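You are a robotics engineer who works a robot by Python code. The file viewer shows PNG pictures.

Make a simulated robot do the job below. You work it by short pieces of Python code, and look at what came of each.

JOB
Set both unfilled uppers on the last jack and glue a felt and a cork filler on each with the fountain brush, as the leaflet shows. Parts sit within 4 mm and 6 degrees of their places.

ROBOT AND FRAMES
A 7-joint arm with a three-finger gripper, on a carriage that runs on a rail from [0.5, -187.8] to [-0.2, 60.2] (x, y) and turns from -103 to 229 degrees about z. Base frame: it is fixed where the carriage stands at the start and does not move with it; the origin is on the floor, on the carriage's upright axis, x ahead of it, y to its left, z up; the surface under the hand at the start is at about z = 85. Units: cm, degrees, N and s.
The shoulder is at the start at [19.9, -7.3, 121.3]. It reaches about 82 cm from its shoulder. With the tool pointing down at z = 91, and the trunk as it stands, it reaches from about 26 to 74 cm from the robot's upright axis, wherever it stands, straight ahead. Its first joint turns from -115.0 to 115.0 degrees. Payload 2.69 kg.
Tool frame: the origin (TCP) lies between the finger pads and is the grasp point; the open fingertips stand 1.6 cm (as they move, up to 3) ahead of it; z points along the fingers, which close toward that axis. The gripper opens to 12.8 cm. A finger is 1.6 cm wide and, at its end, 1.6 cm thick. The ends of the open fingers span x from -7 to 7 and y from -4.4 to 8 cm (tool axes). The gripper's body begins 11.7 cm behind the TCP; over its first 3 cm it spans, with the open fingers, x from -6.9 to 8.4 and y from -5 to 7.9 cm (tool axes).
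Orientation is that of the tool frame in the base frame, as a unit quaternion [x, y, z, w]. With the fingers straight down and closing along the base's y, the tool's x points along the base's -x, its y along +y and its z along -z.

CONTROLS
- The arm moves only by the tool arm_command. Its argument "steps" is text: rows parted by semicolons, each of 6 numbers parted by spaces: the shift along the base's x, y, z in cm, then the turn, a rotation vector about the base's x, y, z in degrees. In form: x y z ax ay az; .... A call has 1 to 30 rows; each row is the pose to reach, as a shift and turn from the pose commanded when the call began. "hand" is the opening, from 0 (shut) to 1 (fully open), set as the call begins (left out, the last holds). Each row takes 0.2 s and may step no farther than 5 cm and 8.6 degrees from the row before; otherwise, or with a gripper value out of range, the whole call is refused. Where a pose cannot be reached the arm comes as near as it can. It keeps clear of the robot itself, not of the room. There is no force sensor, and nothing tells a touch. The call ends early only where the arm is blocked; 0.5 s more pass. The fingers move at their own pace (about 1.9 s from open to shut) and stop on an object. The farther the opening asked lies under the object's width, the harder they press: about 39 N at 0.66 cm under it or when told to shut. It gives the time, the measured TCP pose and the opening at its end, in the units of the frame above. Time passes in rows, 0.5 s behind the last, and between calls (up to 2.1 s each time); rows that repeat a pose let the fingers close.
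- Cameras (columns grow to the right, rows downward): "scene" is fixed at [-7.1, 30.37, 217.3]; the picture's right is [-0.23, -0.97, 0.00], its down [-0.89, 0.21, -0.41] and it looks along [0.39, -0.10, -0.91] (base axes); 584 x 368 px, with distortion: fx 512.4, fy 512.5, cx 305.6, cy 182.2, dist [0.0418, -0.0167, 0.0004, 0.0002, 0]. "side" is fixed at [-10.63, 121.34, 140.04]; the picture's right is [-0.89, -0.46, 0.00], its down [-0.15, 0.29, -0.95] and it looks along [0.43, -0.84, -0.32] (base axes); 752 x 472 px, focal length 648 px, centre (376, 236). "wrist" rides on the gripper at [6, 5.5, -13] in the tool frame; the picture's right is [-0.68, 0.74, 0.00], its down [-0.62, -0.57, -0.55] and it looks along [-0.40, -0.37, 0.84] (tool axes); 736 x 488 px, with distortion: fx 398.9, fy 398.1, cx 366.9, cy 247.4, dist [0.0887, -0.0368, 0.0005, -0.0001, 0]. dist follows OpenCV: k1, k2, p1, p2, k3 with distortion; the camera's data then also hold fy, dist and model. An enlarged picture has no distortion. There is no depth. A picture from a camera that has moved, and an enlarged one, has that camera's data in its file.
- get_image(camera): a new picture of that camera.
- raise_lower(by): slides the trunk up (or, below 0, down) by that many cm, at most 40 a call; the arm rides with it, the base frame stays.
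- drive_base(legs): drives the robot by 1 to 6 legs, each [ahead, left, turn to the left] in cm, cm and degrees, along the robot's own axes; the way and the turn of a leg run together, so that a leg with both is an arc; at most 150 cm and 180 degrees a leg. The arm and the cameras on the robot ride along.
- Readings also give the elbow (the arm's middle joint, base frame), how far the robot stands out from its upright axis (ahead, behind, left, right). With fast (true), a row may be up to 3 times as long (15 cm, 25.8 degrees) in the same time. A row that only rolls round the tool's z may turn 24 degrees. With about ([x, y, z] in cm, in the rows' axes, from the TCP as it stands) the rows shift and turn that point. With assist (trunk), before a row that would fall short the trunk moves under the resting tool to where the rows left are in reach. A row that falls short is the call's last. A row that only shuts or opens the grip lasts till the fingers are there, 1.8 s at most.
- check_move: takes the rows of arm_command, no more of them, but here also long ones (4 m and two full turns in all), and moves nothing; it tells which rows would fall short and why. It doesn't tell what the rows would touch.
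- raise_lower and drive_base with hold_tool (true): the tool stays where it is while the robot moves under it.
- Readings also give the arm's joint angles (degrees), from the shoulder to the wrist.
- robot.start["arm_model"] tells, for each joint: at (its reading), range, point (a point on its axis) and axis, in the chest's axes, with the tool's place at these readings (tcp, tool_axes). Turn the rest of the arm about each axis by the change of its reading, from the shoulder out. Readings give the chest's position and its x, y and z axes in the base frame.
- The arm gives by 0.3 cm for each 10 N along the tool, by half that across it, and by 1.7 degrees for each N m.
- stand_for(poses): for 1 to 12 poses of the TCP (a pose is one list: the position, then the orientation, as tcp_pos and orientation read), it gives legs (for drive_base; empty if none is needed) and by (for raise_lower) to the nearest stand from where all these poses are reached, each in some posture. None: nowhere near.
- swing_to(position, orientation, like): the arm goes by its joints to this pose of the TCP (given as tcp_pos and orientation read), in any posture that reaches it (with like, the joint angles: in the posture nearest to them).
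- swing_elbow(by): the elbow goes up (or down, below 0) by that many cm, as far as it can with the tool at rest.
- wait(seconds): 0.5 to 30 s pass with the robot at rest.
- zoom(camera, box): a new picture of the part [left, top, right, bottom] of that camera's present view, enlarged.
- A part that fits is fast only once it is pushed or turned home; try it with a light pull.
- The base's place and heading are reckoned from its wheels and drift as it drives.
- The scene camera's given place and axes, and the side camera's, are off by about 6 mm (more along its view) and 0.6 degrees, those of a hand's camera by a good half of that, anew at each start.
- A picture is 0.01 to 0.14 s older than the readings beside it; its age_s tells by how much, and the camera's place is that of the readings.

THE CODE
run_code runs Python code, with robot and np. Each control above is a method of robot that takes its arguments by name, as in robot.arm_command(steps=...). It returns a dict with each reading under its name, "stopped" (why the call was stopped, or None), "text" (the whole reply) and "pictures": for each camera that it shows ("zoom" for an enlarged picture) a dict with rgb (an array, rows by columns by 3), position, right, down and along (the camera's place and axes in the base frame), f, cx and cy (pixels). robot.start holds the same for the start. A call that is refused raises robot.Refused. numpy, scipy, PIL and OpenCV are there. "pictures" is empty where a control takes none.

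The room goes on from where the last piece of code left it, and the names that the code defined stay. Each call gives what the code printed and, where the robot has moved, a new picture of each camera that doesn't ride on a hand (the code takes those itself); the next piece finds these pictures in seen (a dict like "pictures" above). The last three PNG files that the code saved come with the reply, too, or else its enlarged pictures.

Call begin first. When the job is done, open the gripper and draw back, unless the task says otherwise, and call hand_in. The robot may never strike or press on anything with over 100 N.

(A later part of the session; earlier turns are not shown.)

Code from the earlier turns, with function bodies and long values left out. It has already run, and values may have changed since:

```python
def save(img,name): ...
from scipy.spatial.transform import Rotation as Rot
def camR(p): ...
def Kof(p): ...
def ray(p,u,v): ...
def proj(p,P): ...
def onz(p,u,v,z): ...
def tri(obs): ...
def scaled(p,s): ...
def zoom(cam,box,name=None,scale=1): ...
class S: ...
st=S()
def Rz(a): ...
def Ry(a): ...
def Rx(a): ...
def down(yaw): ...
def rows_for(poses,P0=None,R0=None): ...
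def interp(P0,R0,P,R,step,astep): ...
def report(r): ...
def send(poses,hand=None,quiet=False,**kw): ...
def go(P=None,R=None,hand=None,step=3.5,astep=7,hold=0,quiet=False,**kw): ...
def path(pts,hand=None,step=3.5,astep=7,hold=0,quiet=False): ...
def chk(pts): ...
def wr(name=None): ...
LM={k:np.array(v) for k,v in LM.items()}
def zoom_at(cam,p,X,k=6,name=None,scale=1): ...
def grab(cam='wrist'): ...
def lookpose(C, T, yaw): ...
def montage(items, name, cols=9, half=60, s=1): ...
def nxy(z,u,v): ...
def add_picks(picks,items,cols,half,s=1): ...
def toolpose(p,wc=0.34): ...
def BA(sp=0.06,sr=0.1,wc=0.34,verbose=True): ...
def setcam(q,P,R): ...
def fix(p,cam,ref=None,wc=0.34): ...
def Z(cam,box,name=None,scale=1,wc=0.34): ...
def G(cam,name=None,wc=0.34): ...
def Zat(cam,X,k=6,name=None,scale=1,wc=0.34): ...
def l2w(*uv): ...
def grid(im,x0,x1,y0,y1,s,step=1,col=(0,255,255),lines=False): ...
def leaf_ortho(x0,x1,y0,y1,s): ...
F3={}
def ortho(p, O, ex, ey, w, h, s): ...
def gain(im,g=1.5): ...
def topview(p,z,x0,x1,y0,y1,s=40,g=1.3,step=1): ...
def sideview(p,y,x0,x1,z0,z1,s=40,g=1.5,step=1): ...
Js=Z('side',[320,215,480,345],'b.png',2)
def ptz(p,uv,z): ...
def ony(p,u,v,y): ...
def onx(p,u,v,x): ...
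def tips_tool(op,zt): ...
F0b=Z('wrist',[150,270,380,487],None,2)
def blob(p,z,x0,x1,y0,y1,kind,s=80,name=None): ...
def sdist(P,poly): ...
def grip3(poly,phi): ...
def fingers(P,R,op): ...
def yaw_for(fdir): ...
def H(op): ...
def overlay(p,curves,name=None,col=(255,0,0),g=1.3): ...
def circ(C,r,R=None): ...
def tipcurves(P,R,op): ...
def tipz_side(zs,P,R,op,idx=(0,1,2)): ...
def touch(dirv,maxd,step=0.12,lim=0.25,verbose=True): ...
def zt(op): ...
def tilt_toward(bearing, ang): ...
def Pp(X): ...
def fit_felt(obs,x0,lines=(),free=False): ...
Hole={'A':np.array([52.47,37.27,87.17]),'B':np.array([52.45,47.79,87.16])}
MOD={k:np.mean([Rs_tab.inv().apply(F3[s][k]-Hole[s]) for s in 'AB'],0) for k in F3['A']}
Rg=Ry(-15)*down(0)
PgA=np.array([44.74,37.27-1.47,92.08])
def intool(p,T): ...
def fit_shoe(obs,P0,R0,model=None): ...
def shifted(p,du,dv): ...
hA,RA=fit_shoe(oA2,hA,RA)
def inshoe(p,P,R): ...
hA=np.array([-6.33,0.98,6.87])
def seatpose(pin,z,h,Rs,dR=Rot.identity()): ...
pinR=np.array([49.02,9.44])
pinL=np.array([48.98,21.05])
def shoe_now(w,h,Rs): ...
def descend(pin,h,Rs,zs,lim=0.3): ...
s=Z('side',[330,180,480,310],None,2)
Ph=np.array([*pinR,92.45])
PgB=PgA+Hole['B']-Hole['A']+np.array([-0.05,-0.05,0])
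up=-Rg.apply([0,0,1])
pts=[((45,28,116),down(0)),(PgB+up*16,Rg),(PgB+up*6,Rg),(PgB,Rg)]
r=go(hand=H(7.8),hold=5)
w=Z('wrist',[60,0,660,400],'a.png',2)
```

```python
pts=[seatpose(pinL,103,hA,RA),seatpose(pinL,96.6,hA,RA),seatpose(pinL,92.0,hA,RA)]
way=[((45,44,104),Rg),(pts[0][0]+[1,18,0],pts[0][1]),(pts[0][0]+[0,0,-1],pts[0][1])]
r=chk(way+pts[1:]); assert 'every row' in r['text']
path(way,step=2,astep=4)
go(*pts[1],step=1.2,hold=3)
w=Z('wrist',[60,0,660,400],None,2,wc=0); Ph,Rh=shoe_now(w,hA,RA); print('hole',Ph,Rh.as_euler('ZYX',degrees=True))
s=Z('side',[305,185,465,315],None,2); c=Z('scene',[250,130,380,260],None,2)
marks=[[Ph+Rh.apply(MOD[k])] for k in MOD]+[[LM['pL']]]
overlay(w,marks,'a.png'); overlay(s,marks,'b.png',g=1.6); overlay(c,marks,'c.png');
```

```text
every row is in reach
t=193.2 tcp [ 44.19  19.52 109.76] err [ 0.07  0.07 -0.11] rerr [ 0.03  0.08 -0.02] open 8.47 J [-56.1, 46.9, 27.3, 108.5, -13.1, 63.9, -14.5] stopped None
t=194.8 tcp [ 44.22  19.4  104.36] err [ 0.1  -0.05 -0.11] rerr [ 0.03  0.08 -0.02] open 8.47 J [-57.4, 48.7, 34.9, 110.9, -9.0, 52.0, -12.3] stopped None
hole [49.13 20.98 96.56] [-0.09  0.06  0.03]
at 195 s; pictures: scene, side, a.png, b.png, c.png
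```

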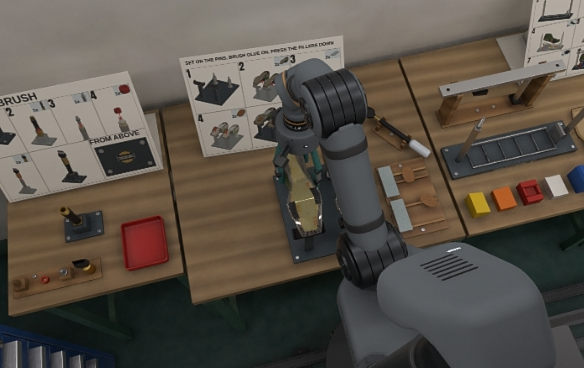

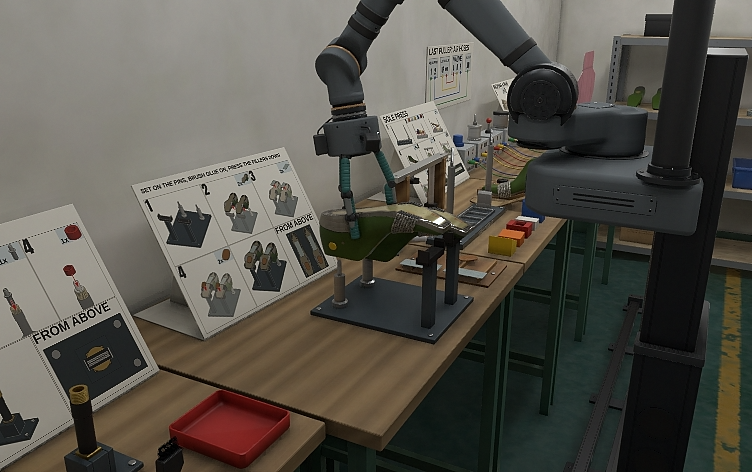

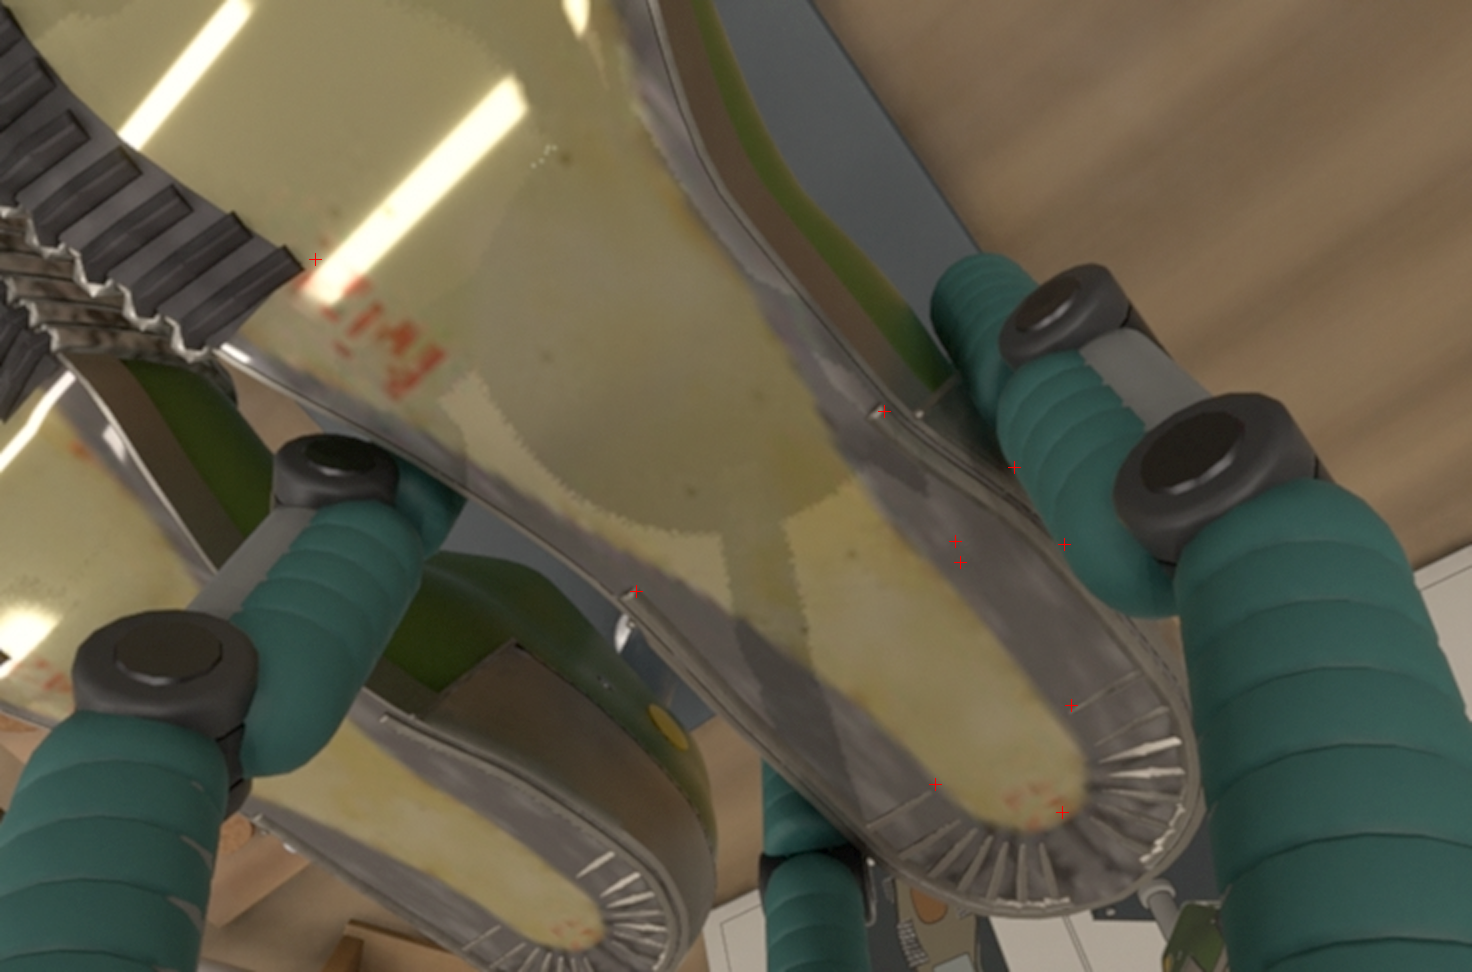

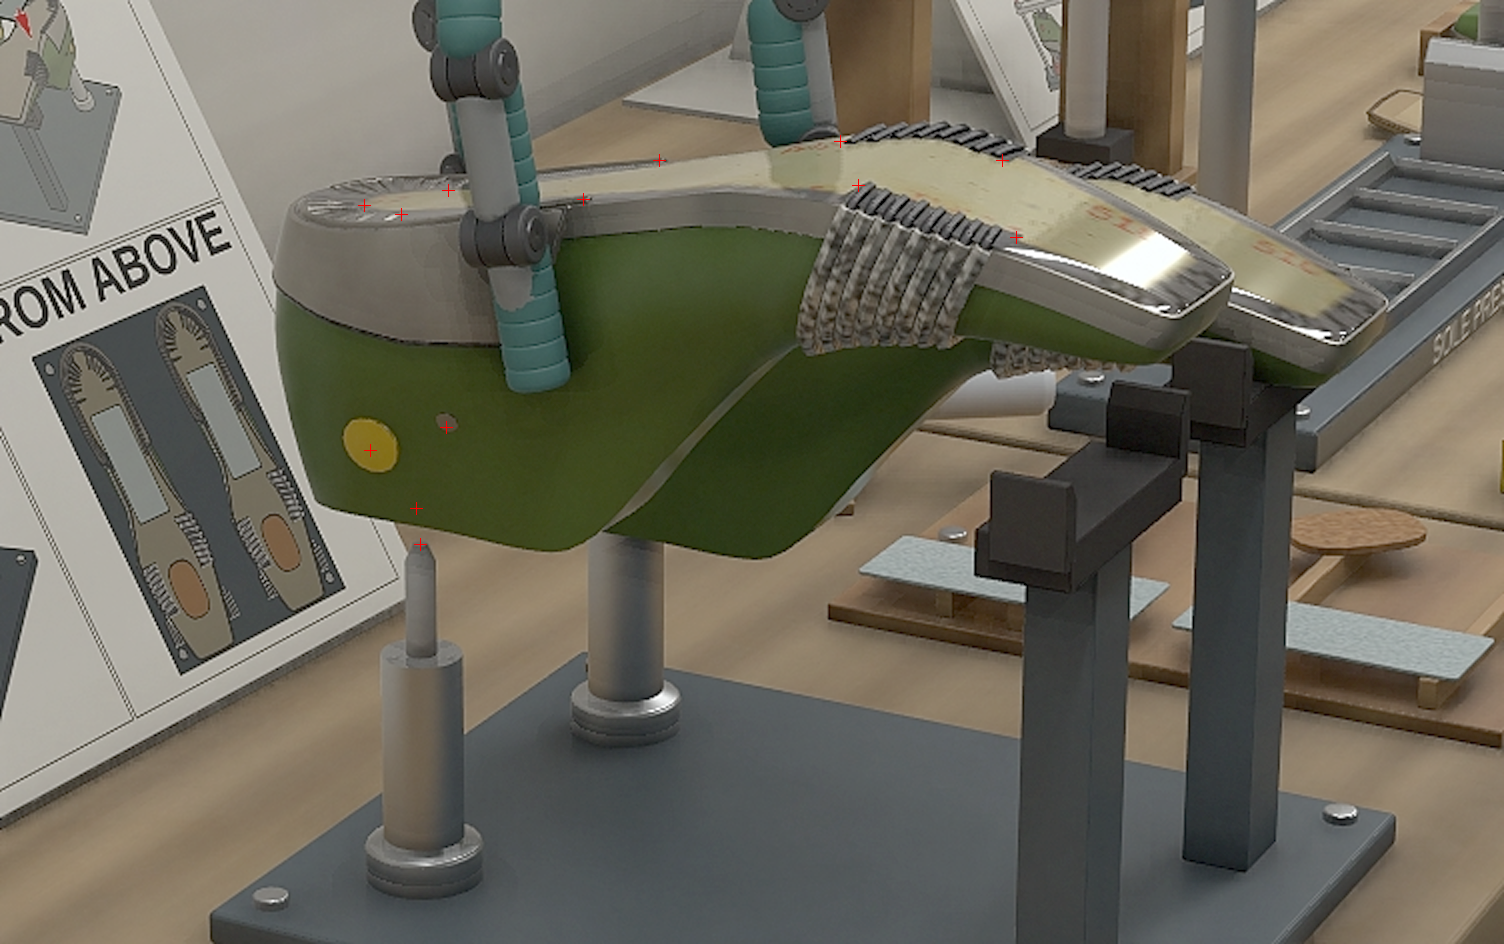

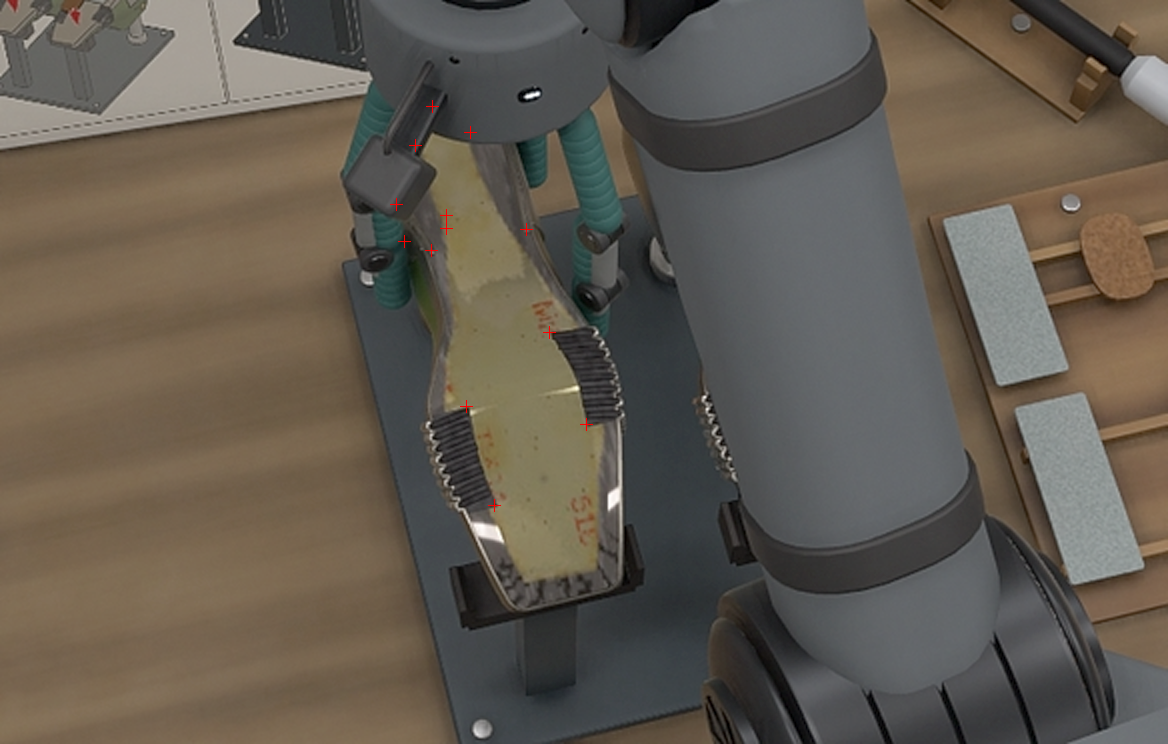

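```python
pl=pinL+[-0.06,0.06]
ok=descend(pl,hA,RA,[95.9,95.6,95.3,95.0,94.6,94.1,93.6,93.1,92.7,92.4])
if ok: descend(pl,hA,RA,[92.1,91.8,92.3],lim=1.0)
s=Z('side',[305,185,465,315],None,2); save(gain(s['rgb'],1.6),'b.png')
```

```text
z 95.90 hole [48.87 21.2  95.59] err [-0.04  0.08 -0.3 ] rot [ 0.03  0.08 -0.02] 8.47
z 95.60 hole [48.99 21.16 95.47] err [ 0.08  0.04 -0.12] rot [ 0.03  0.08 -0.02] 8.47
z 95.30 hole [49.03 21.19 95.16] err [ 0.12  0.07 -0.13] rot [ 0.03  0.08 -0.02] 8.47
z 95.00 hole [48.93 21.1  94.76] err [ 0.03 -0.02 -0.22] rot [ 0.03  0.19 -0.02] 8.47
z 94.60 hole [48.88 21.04 94.51] err [-0.02 -0.08 -0.07] rot [ 0.03  0.19 -0.02] 8.47
z 94.10 hole [49.03 21.16 94.06] err [ 0.13  0.04 -0.02] rot [ 0.03  0.19 -0.02] 8.47
z 93.60 hole [48.88 21.2  93.34] err [-0.02  0.09 -0.24] rot [ 0.02  0.2  -0.14] 8.47
z 93.10 hole [49.02 21.13 93.1 ] err [0.1  0.04 0.01] rot [-0.09  0.08 -0.13] 8.47
z 92.70 hole [48.94 21.09 92.45] err [ 0.02  0.   -0.24] rot [-0.09  0.08 -0.13] 8.47
z 92.40 hole [49.11 21.13 92.35] err [ 0.23  0.01 -0.02] rot [ 0.13  0.31 -0.14] 8.47
z 92.10 hole [49.14 21.13 92.36] err [0.24 0.01 0.28] rot [ 0.03  0.19 -0.02] 8.47
z 91.80 hole [49.11 21.13 92.34] err [0.23 0.   0.57] rot [ 0.14  0.31 -0.03] 8.47
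z 92.30 hole [49.13 21.15 92.36] err [0.23 0.02 0.08] rot [ 0.14  0.2  -0.03] 8.47
at 202 s; pictures: scene, side, b.png
```

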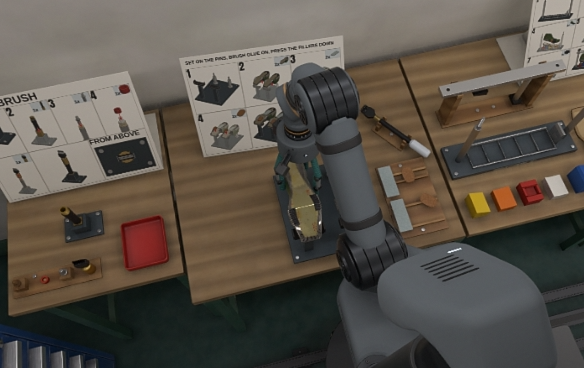

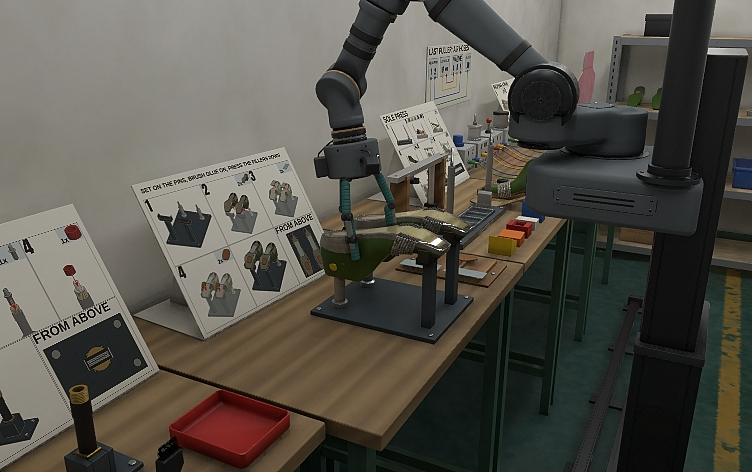

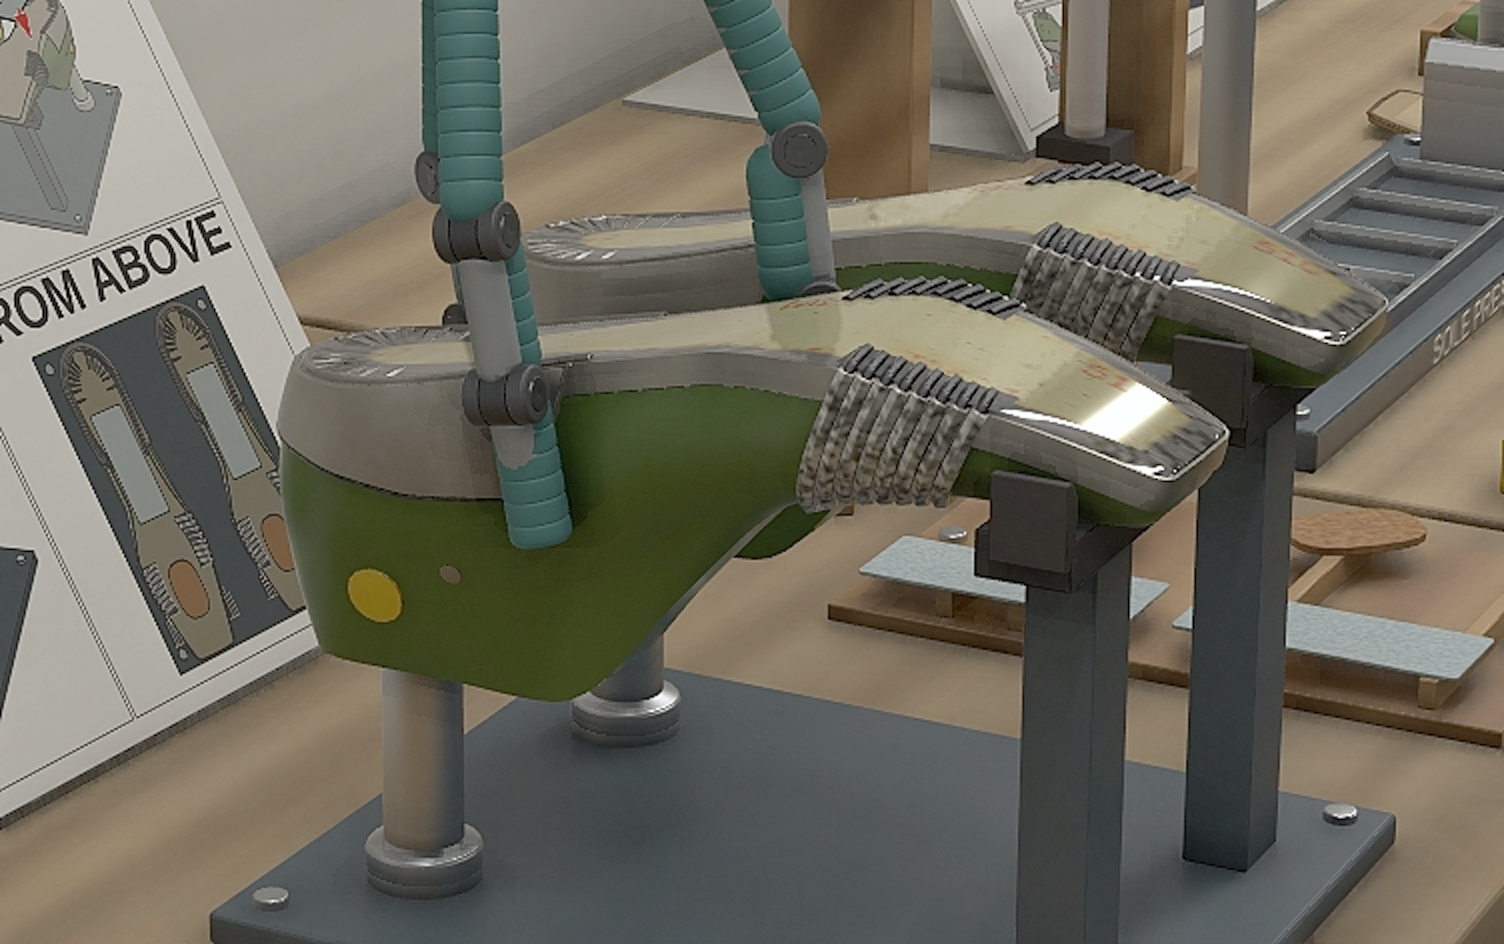

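```python
go(st.P+[0.1,0,0],hand=H(10.6),hold=4)
go(st.P-st.R.apply([0,0,12]),step=2,hold=1)
pa=lookpose((40,15,134),(40,15,100),45)
chk([pa]); go(*pa,hand=1,hold=2)
B0=Z('wrist',[195,60,540,430],'a.png',2)
B0s=Z('side',[315,200,475,300],'b.png',2)
```

```text
t=202.8 tcp [44.14 19.53 99.97] err [-0.02  0.02 -0.2 ] rerr [ 0.14  0.2  -0.03] open 10.61 J [-58.0, 49.3, 41.9, 111.0, -5.9, 43.9, -11.0] stopped None
t=204.6 tcp [ 46.32  19.2  111.83] err [-0.08  0.04 -0.13] rerr [ 0.14  0.2  -0.03] open 10.61 J [-50.7, 40.8, 27.1, 102.9, -15.6, 71.1, -15.8] stopped None
every row is in reach
t=206.4 tcp [ 39.61  15.07 118.7 ] err [-0.06  0.08  0.03] rerr [ 0.12 -0.18 -0.25] open 12.82 J [-34.2, 23.5, 25.0, 99.1, -29.7, 107.7, -70.0] stopped None
at 206 s; pictures: scene, side, a.png, b.png
```

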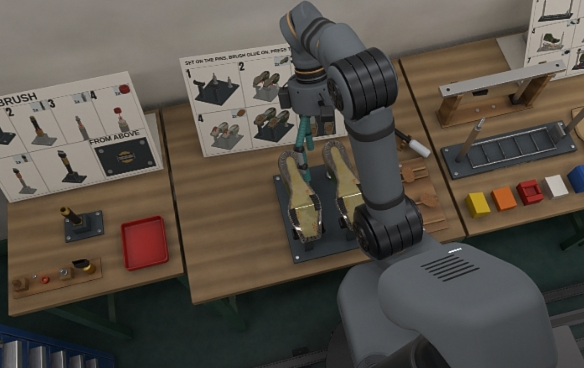

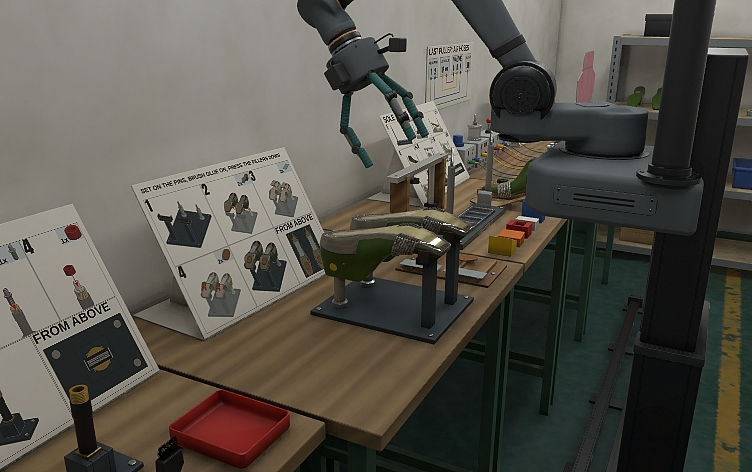

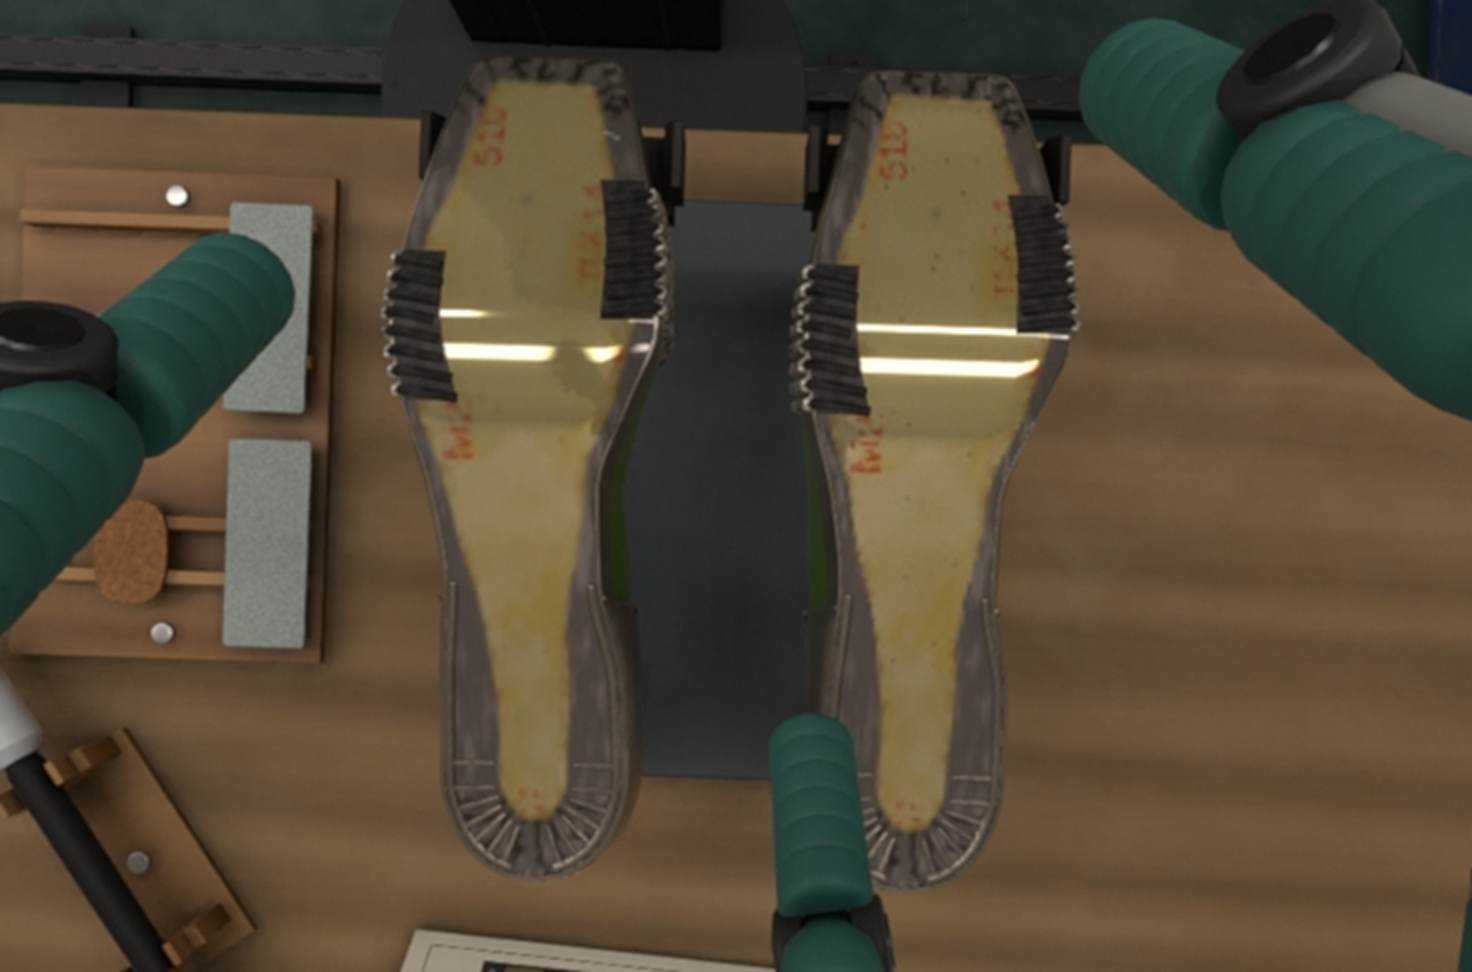

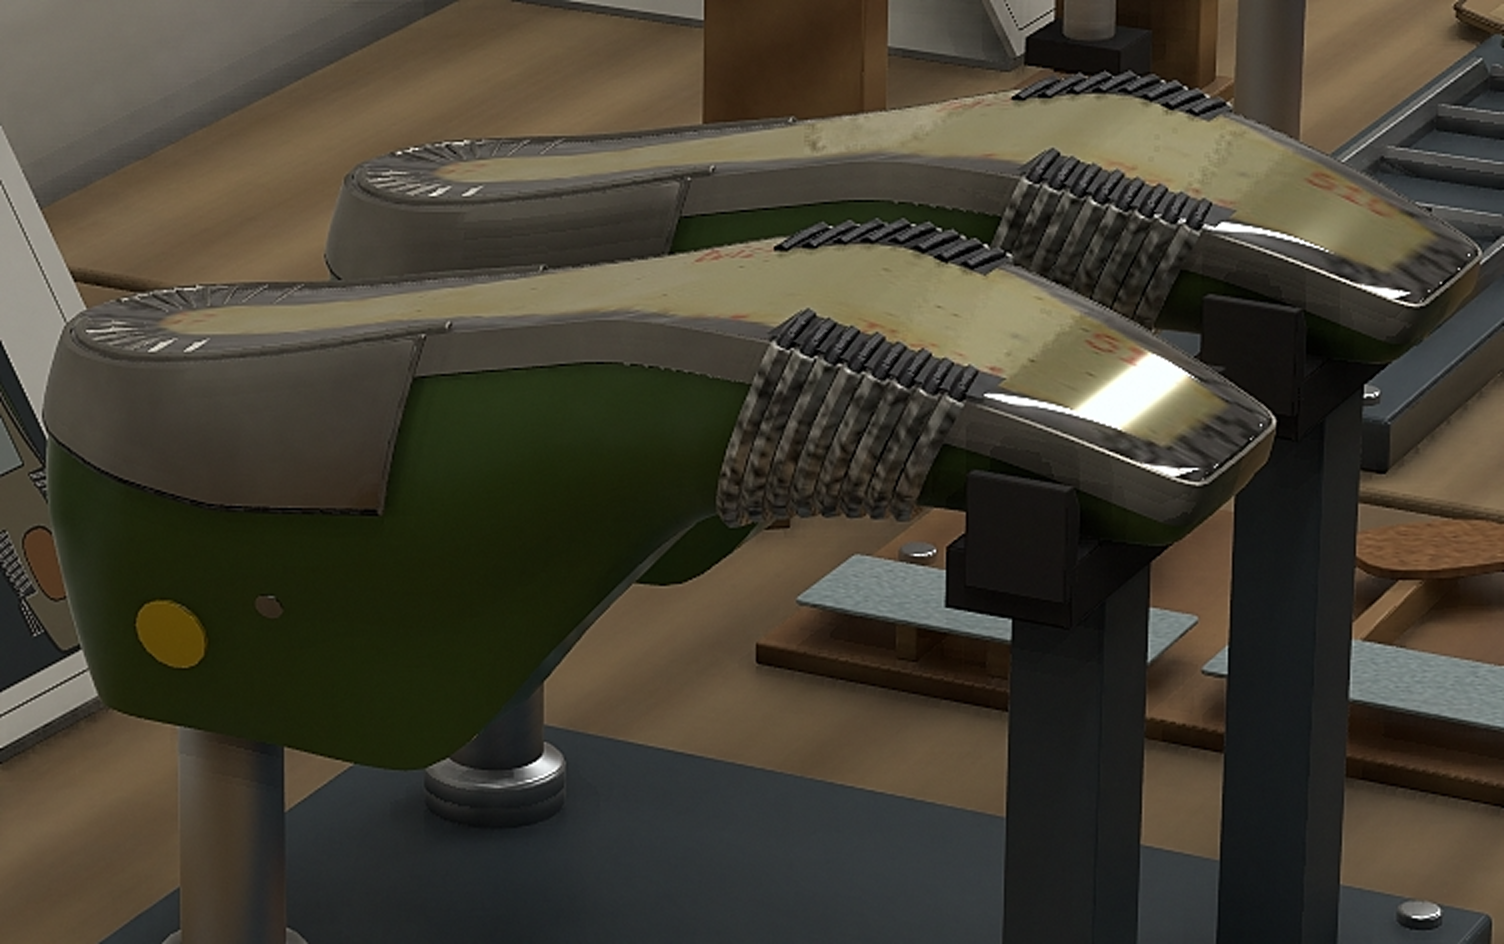

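```python
B0s_=shifted(B0s,0,3)
oR=[(B0,k,*uv) for k,uv in dict(s1=(457,401),s2=(446,252),s3=(601,317),s4=(602,180),e1=(453,583),e2=(590,586),p1=(494,763),p2=(573,765)).items()]+[(B0s_,k,*uv) for k,uv in dict(s1=(1013,98),s2=(1212,119),s3=(1054,148),s4=(1235,211),e1=(795,120),e2=(714,168)).items()]
oL=[(B0,k,*uv) for k,uv in dict(s1=(870,415),s2=(858,266),s3=(1018,331),s4=(1008,195),e1=(849,596),e2=(986,599),p2=(952,777)).items()]+[(B0s_,k,*uv) for k,uv in dict(s1=(775,249),s2=(986,275),s3=(811,309),s4=(1006,381),e1=(544,268),e2=(451,325),yel=(171,634),gray=(269,606),p2=(209,339)).items()]
SH={}
for n,o,pin in (('R',oR,pinR),('L',oL,pinL)):
    SH[n]=fit_shoe(o,[*pin,92.45],Rot.identity()); print(n,SH[n][0],SH[n][1].as_euler('ZYX',degrees=True))
pb=[((50,0,116),down(34)),((56,-8,106),down(34))]
chk(pb); path(pb,hold=2)
w=G('wrist','a.png'); Bw=Zat('wrist',(57.5,-11,88.7),1.9,'b.png',2)
Bc=Z('scene',[350,95,440,165],'c.png',2)
```

```text
res [-0.01 -0.02 -0.03 -0.01 -0.03  0.    0.01 -0.01 -0.01 -0.04 -0.03 -0.    0.01 -0.05  0.01 -0.06  0.03 -0.   -0.06  0.03 -0.13  0.04  0.04  0.01 -0.05 -0.04
 -0.04 -0.05]
R [49.04  9.41 92.4 ] [ 0.61 -0.13  0.47]
res [-0.02 -0.02 -0.01 -0.   -0.05  0.01  0.01 -0.04 -0.   -0.02 -0.02  0.01  0.05 -0.03  0.04 -0.01 -0.01  0.   -0.13  0.05  0.02  0.   -0.02 -0.03 -0.05 -0.05
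 -0.    0.04  0.    0.05  0.06 -0.07]
L [49.01 21.13 92.44] [ 0.63 -0.25  0.33]
every row is in reach
t=209.2 tcp [ 55.93  -7.9  105.96] err [-0.07  0.1  -0.04] rerr [-0.08 -0.14  0.08] open 12.82 J [-21.1, 42.2, 35.7, 102.0, -13.0, 49.2, -68.1] stopped None
at 209 s; pictures: scene, side, a.png, b.png, c.png
```

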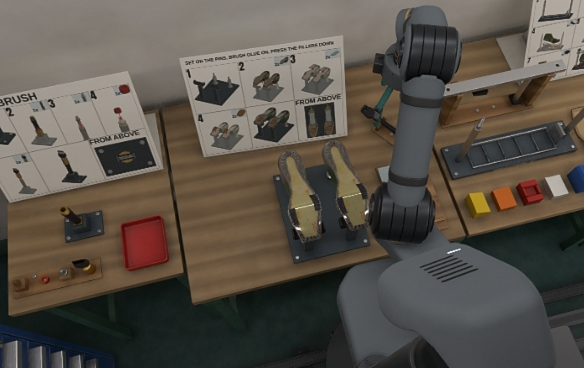

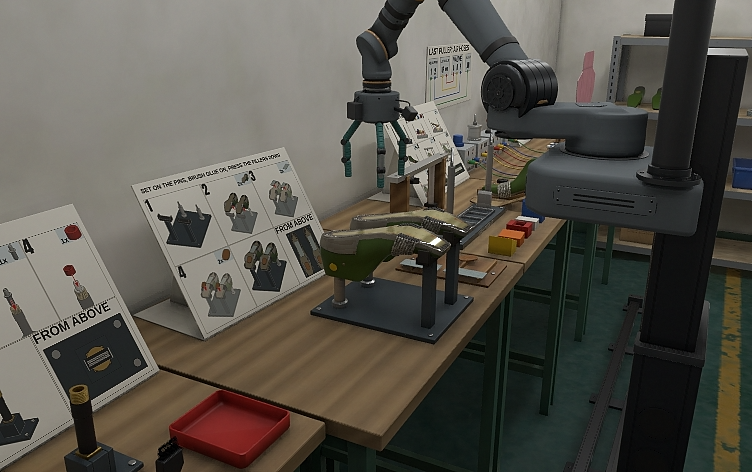

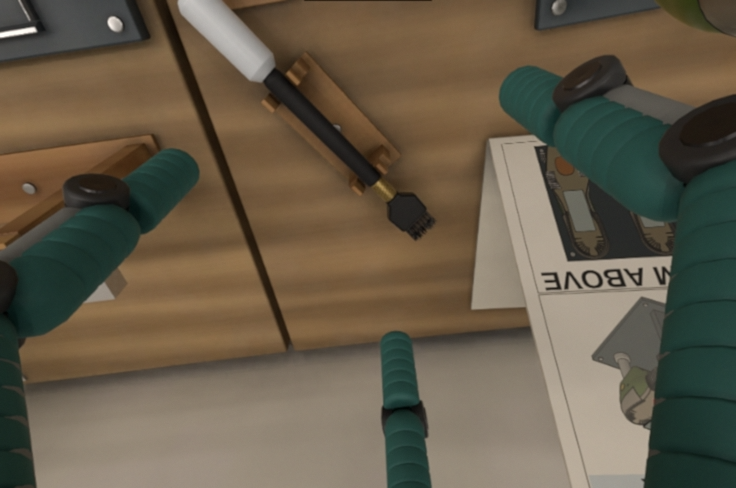

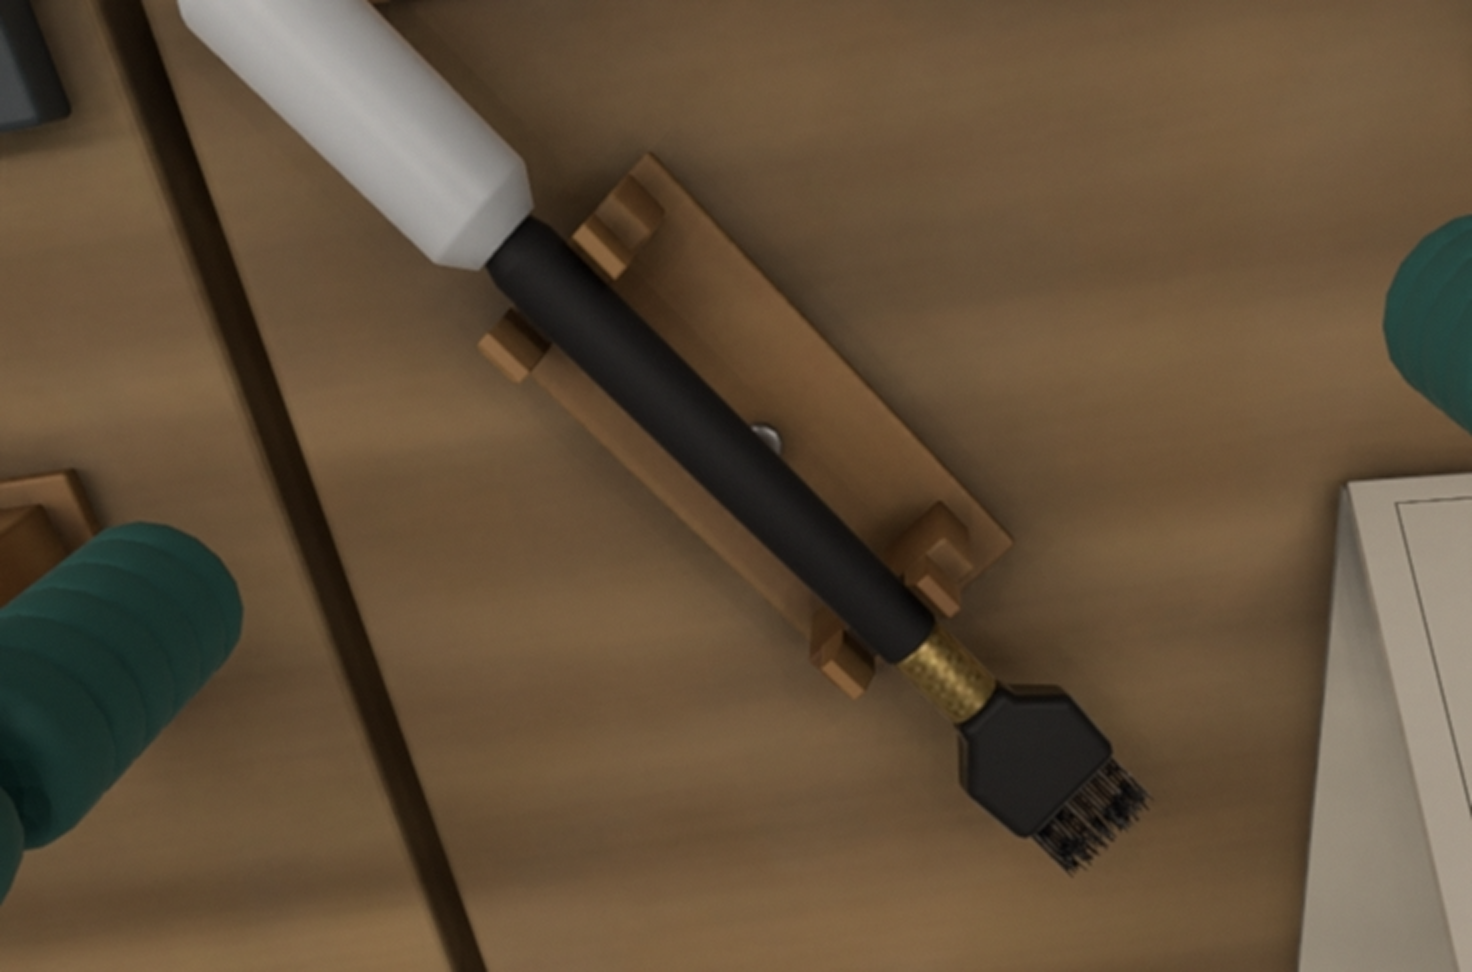

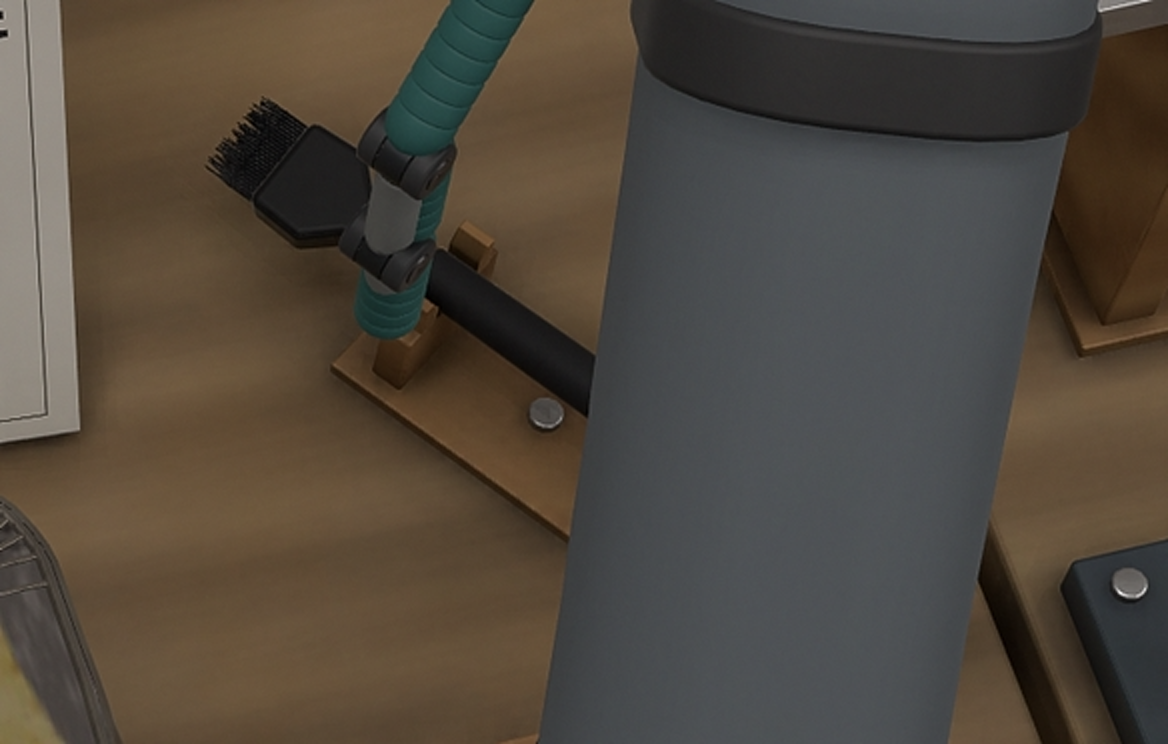

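```python
b1,e=tri([(Bw,914,642),(Js,440,181)]); print(b1,e)
b2,e=tri([(Bw,509,241),(Js,761,168)]); print(b2,e)
bt,e=tri([(Bw,1110,838),(Js,238,188)]); print(bt,e)
print(tri([(Bw,1110,838),(Bc,236,133)]),tri([(Bw,1113,752),(Bc,250,201)]),tri([(Bw,1030,838),(Bc,315,124)]))
db=(b1-b2)/np.linalg.norm(b1-b2); print(db,np.degrees(np.arctan2(db[1],db[0])))
yawb=np.degrees(np.arctan2(db[1],db[0]))
Rb=Rz(yawb); bo=(b1+b2)/2; print(bo, Rb.inv().apply(bt-bo))
qb=intool(Bw,(bo,Rb)); qs=intool(Js,(bo,Rb)); qf=intool(F0b,(bo,Rb))
def planview(p,z,x0,x1,y0,y1,s=50,g=1.5): return grid(gain(ortho(p,(x1,y1,z),(-1,0,0),(0,-1,0),x1-x0,y1-y0,s),g),y0,y1,x0,x1,s)
save(np.vstack([planview(qb,0,-13,14,-4,4),planview(qf,0,-13,14,-4,4),sideview(qs,0,-13,14,-4.5,3.5,50,1.7)]),'a.png')
```

```text
[61.27 -7.94 88.81] [0.1 0.1]
[ 52.42 -14.15  88.8 ] [0.1 0.1]
[66.76 -4.18 88.79] [0.03 0.03]
(array([66.5 , -4.19, 89.12]), array([0.08, 0.08])) (array([64.42, -3.98, 88.98]), array([0.08, 0.08])) (array([65.48, -6.  , 90.41]), array([0.05, 0.05]))
[0.82 0.57 0.  ] 35.04738318342095
[ 56.85 -11.05  88.8 ] [12.06 -0.07 -0.01]
at 209 s; pictures: a.png
```

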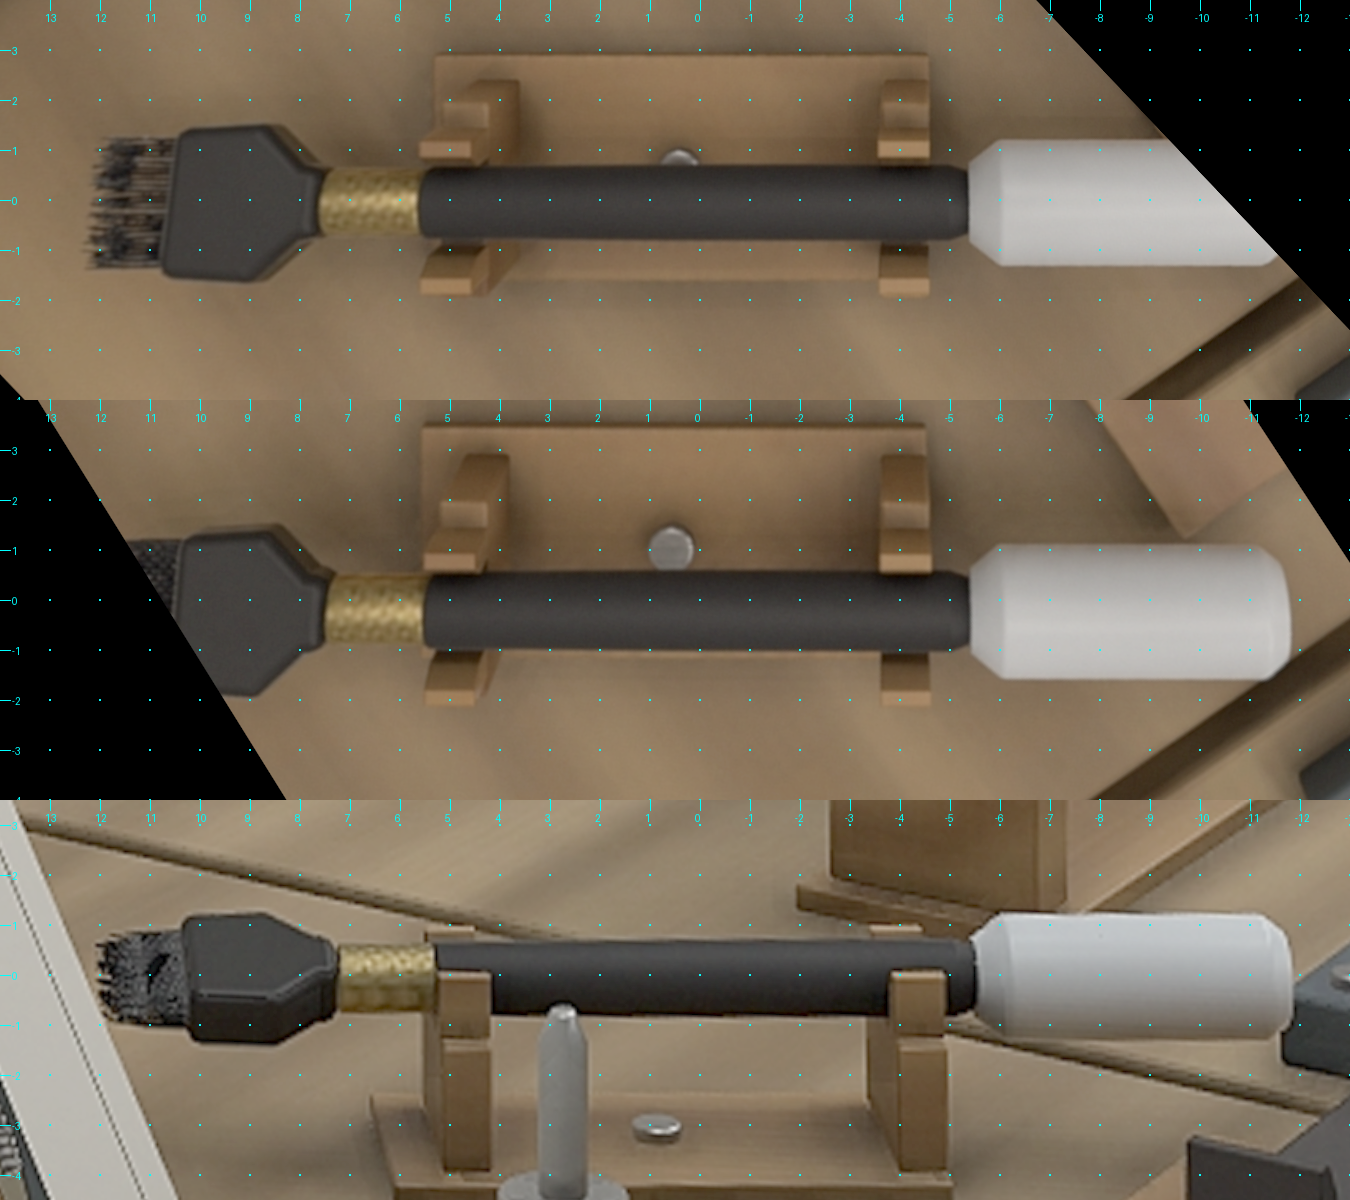

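```python
s0=fix(robot.start['pictures']['side'],'side'); c0=fix(seen['scene'],'scene')
print('press pin top',tri([(s0,451,148),(c0,483,119)]))
Rgb=Rb*Rx(-10)*Ry(-20)*down(0); upb=-Rgb.apply([0,0,1])
Pgb=bo+np.array([0,0,0.1])+Rb.apply([0.3,0,0])+Rgb.apply([0,-0.52,1.4-zt(2.5)])
print(Pgb,upb,Rb.inv().apply(fingers(Pgb,Rgb,4)-bo))
pts=[(Pgb+[0,0,12],Rgb),(Pgb+upb*3,Rgb),(Pgb,Rgb)]
r=chk(pts); assert 'every row' in r['text']
go(*pts[0],hand=H(4.0)); go(*pts[1],step=2,hold=2)
w=Z('wrist',[150,40,600,380],None,2)
axis=[bo+[0,0,0.1]+Rb.apply([[-11.8,0,0],[12.05,0,0]])]
overlay(w,tipcurves(w['TP']-upb*3,w['TR'],4)+axis,'a.png');
```

```text
press pin top (array([ 44.65, -25.9 , 109.62]), array([0.2, 0.2]))
[ 56.81 -11.39  90.42] [-0.37 -0.06  0.93] [[ 0.8   2.01 -1.64]
 [ 3.08 -1.98 -0.1 ]
 [-1.48 -2.27 -1.73]]
every row is in reach
t=210.5 tcp [ 56.81 -11.43 102.29] err [ 0.   -0.04 -0.13] rerr [-0.15 -0.06  0.1 ] open 3.92 J [-33.8, 72.6, 39.9, 112.6, 48.2, 23.5, -131.8] stopped None
t=211.9 tcp [ 55.69 -11.58  93.19] err [ 0.   -0.   -0.01] rerr [-0.15 -0.06  0.1 ] open 4.01 J [-48.4, 89.4, 58.6, 99.9, 63.0, 21.1, -148.4] stopped None
at 212 s; pictures: scene, side, a.png
```

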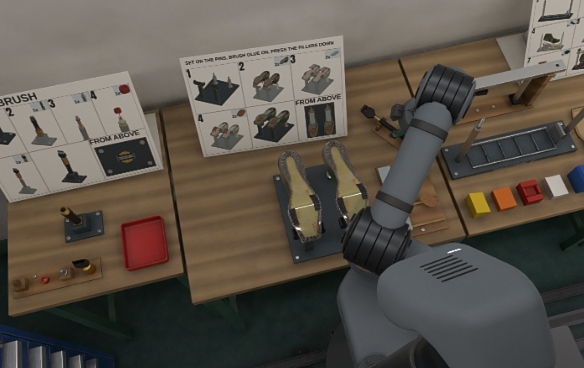

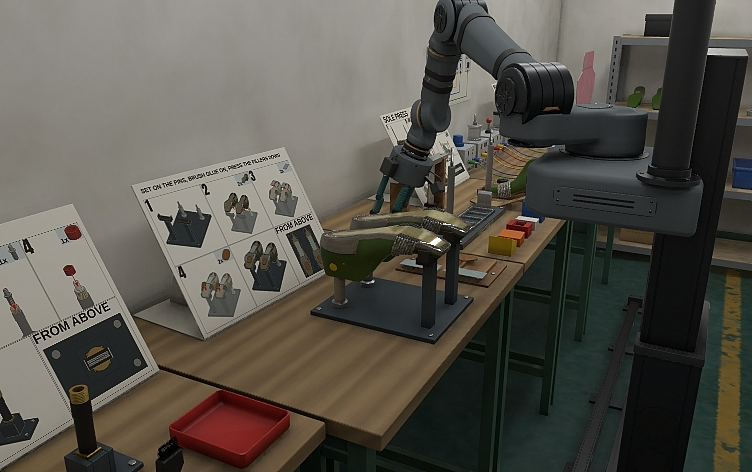

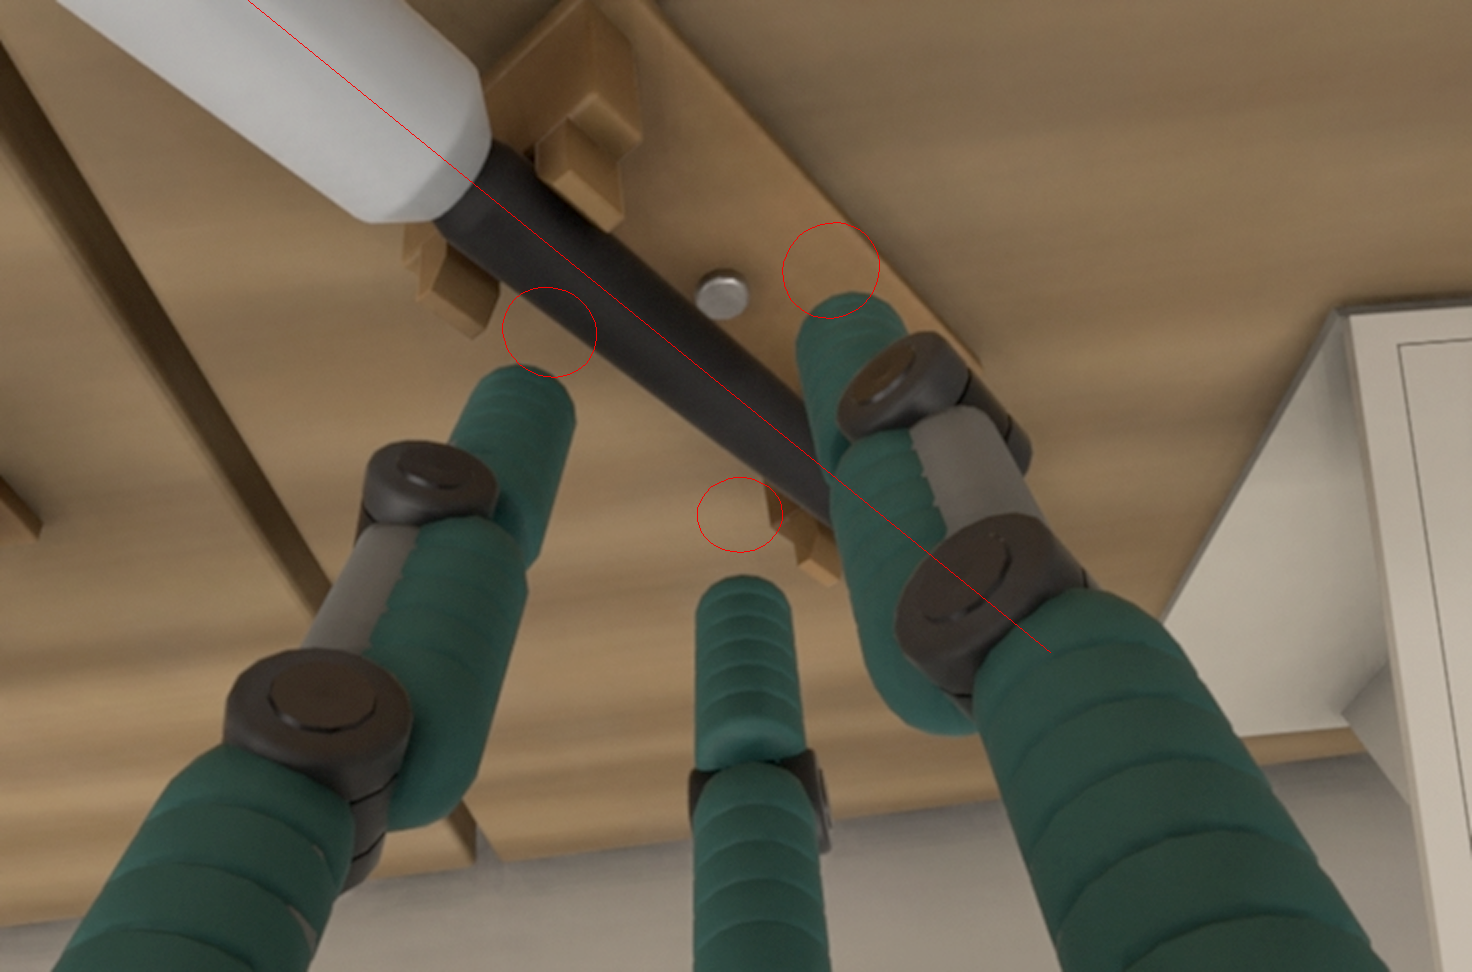

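```python
Pgb=Pgb-upb*0.25
go(Pgb,Rgb,step=1,hold=1)
w0=Z('wrist',[150,40,600,380])
r=go(hand=H(1.6),hold=4)
w1_=Z('wrist',[150,40,600,380]); Tg=(w1_['TP'],w1_['TR']); print(Tg[0])
go(st.P+[0,0,3],step=0.75,hold=1)
w2=Z('wrist',[150,40,600,380])
save(np.vstack([np.hstack([w0['rgb'],w1_['rgb']]),np.hstack([w2['rgb'],w2['rgb']*0])]),'a.png')
```

```text
t=213.1 tcp [ 56.94 -11.33  90.17] err [ 0.04  0.04 -0.02] rerr [-0.22  0.15  0.09] open 4.01 J [-49.1, 88.5, 64.9, 94.0, 65.0, 20.3, -148.6] stopped None
t=214.9 tcp [ 56.94 -11.33  90.16] err [ 0.04  0.04 -0.03] rerr [-0.15 -0.06  0.1 ] open 2.42 J [-49.2, 88.7, 64.9, 93.9, 65.0, 20.4, -148.7] stopped None
[ 56.97 -11.36  90.16]
t=216.1 tcp [ 56.78 -11.27  93.13] err [-0.12  0.1  -0.06] rerr [-0.19  0.05  0.09] open 2.42 J [-47.2, 86.6, 59.1, 98.7, 61.7, 20.8, -145.3] stopped None
at 216 s; pictures: scene, side, a.png
```

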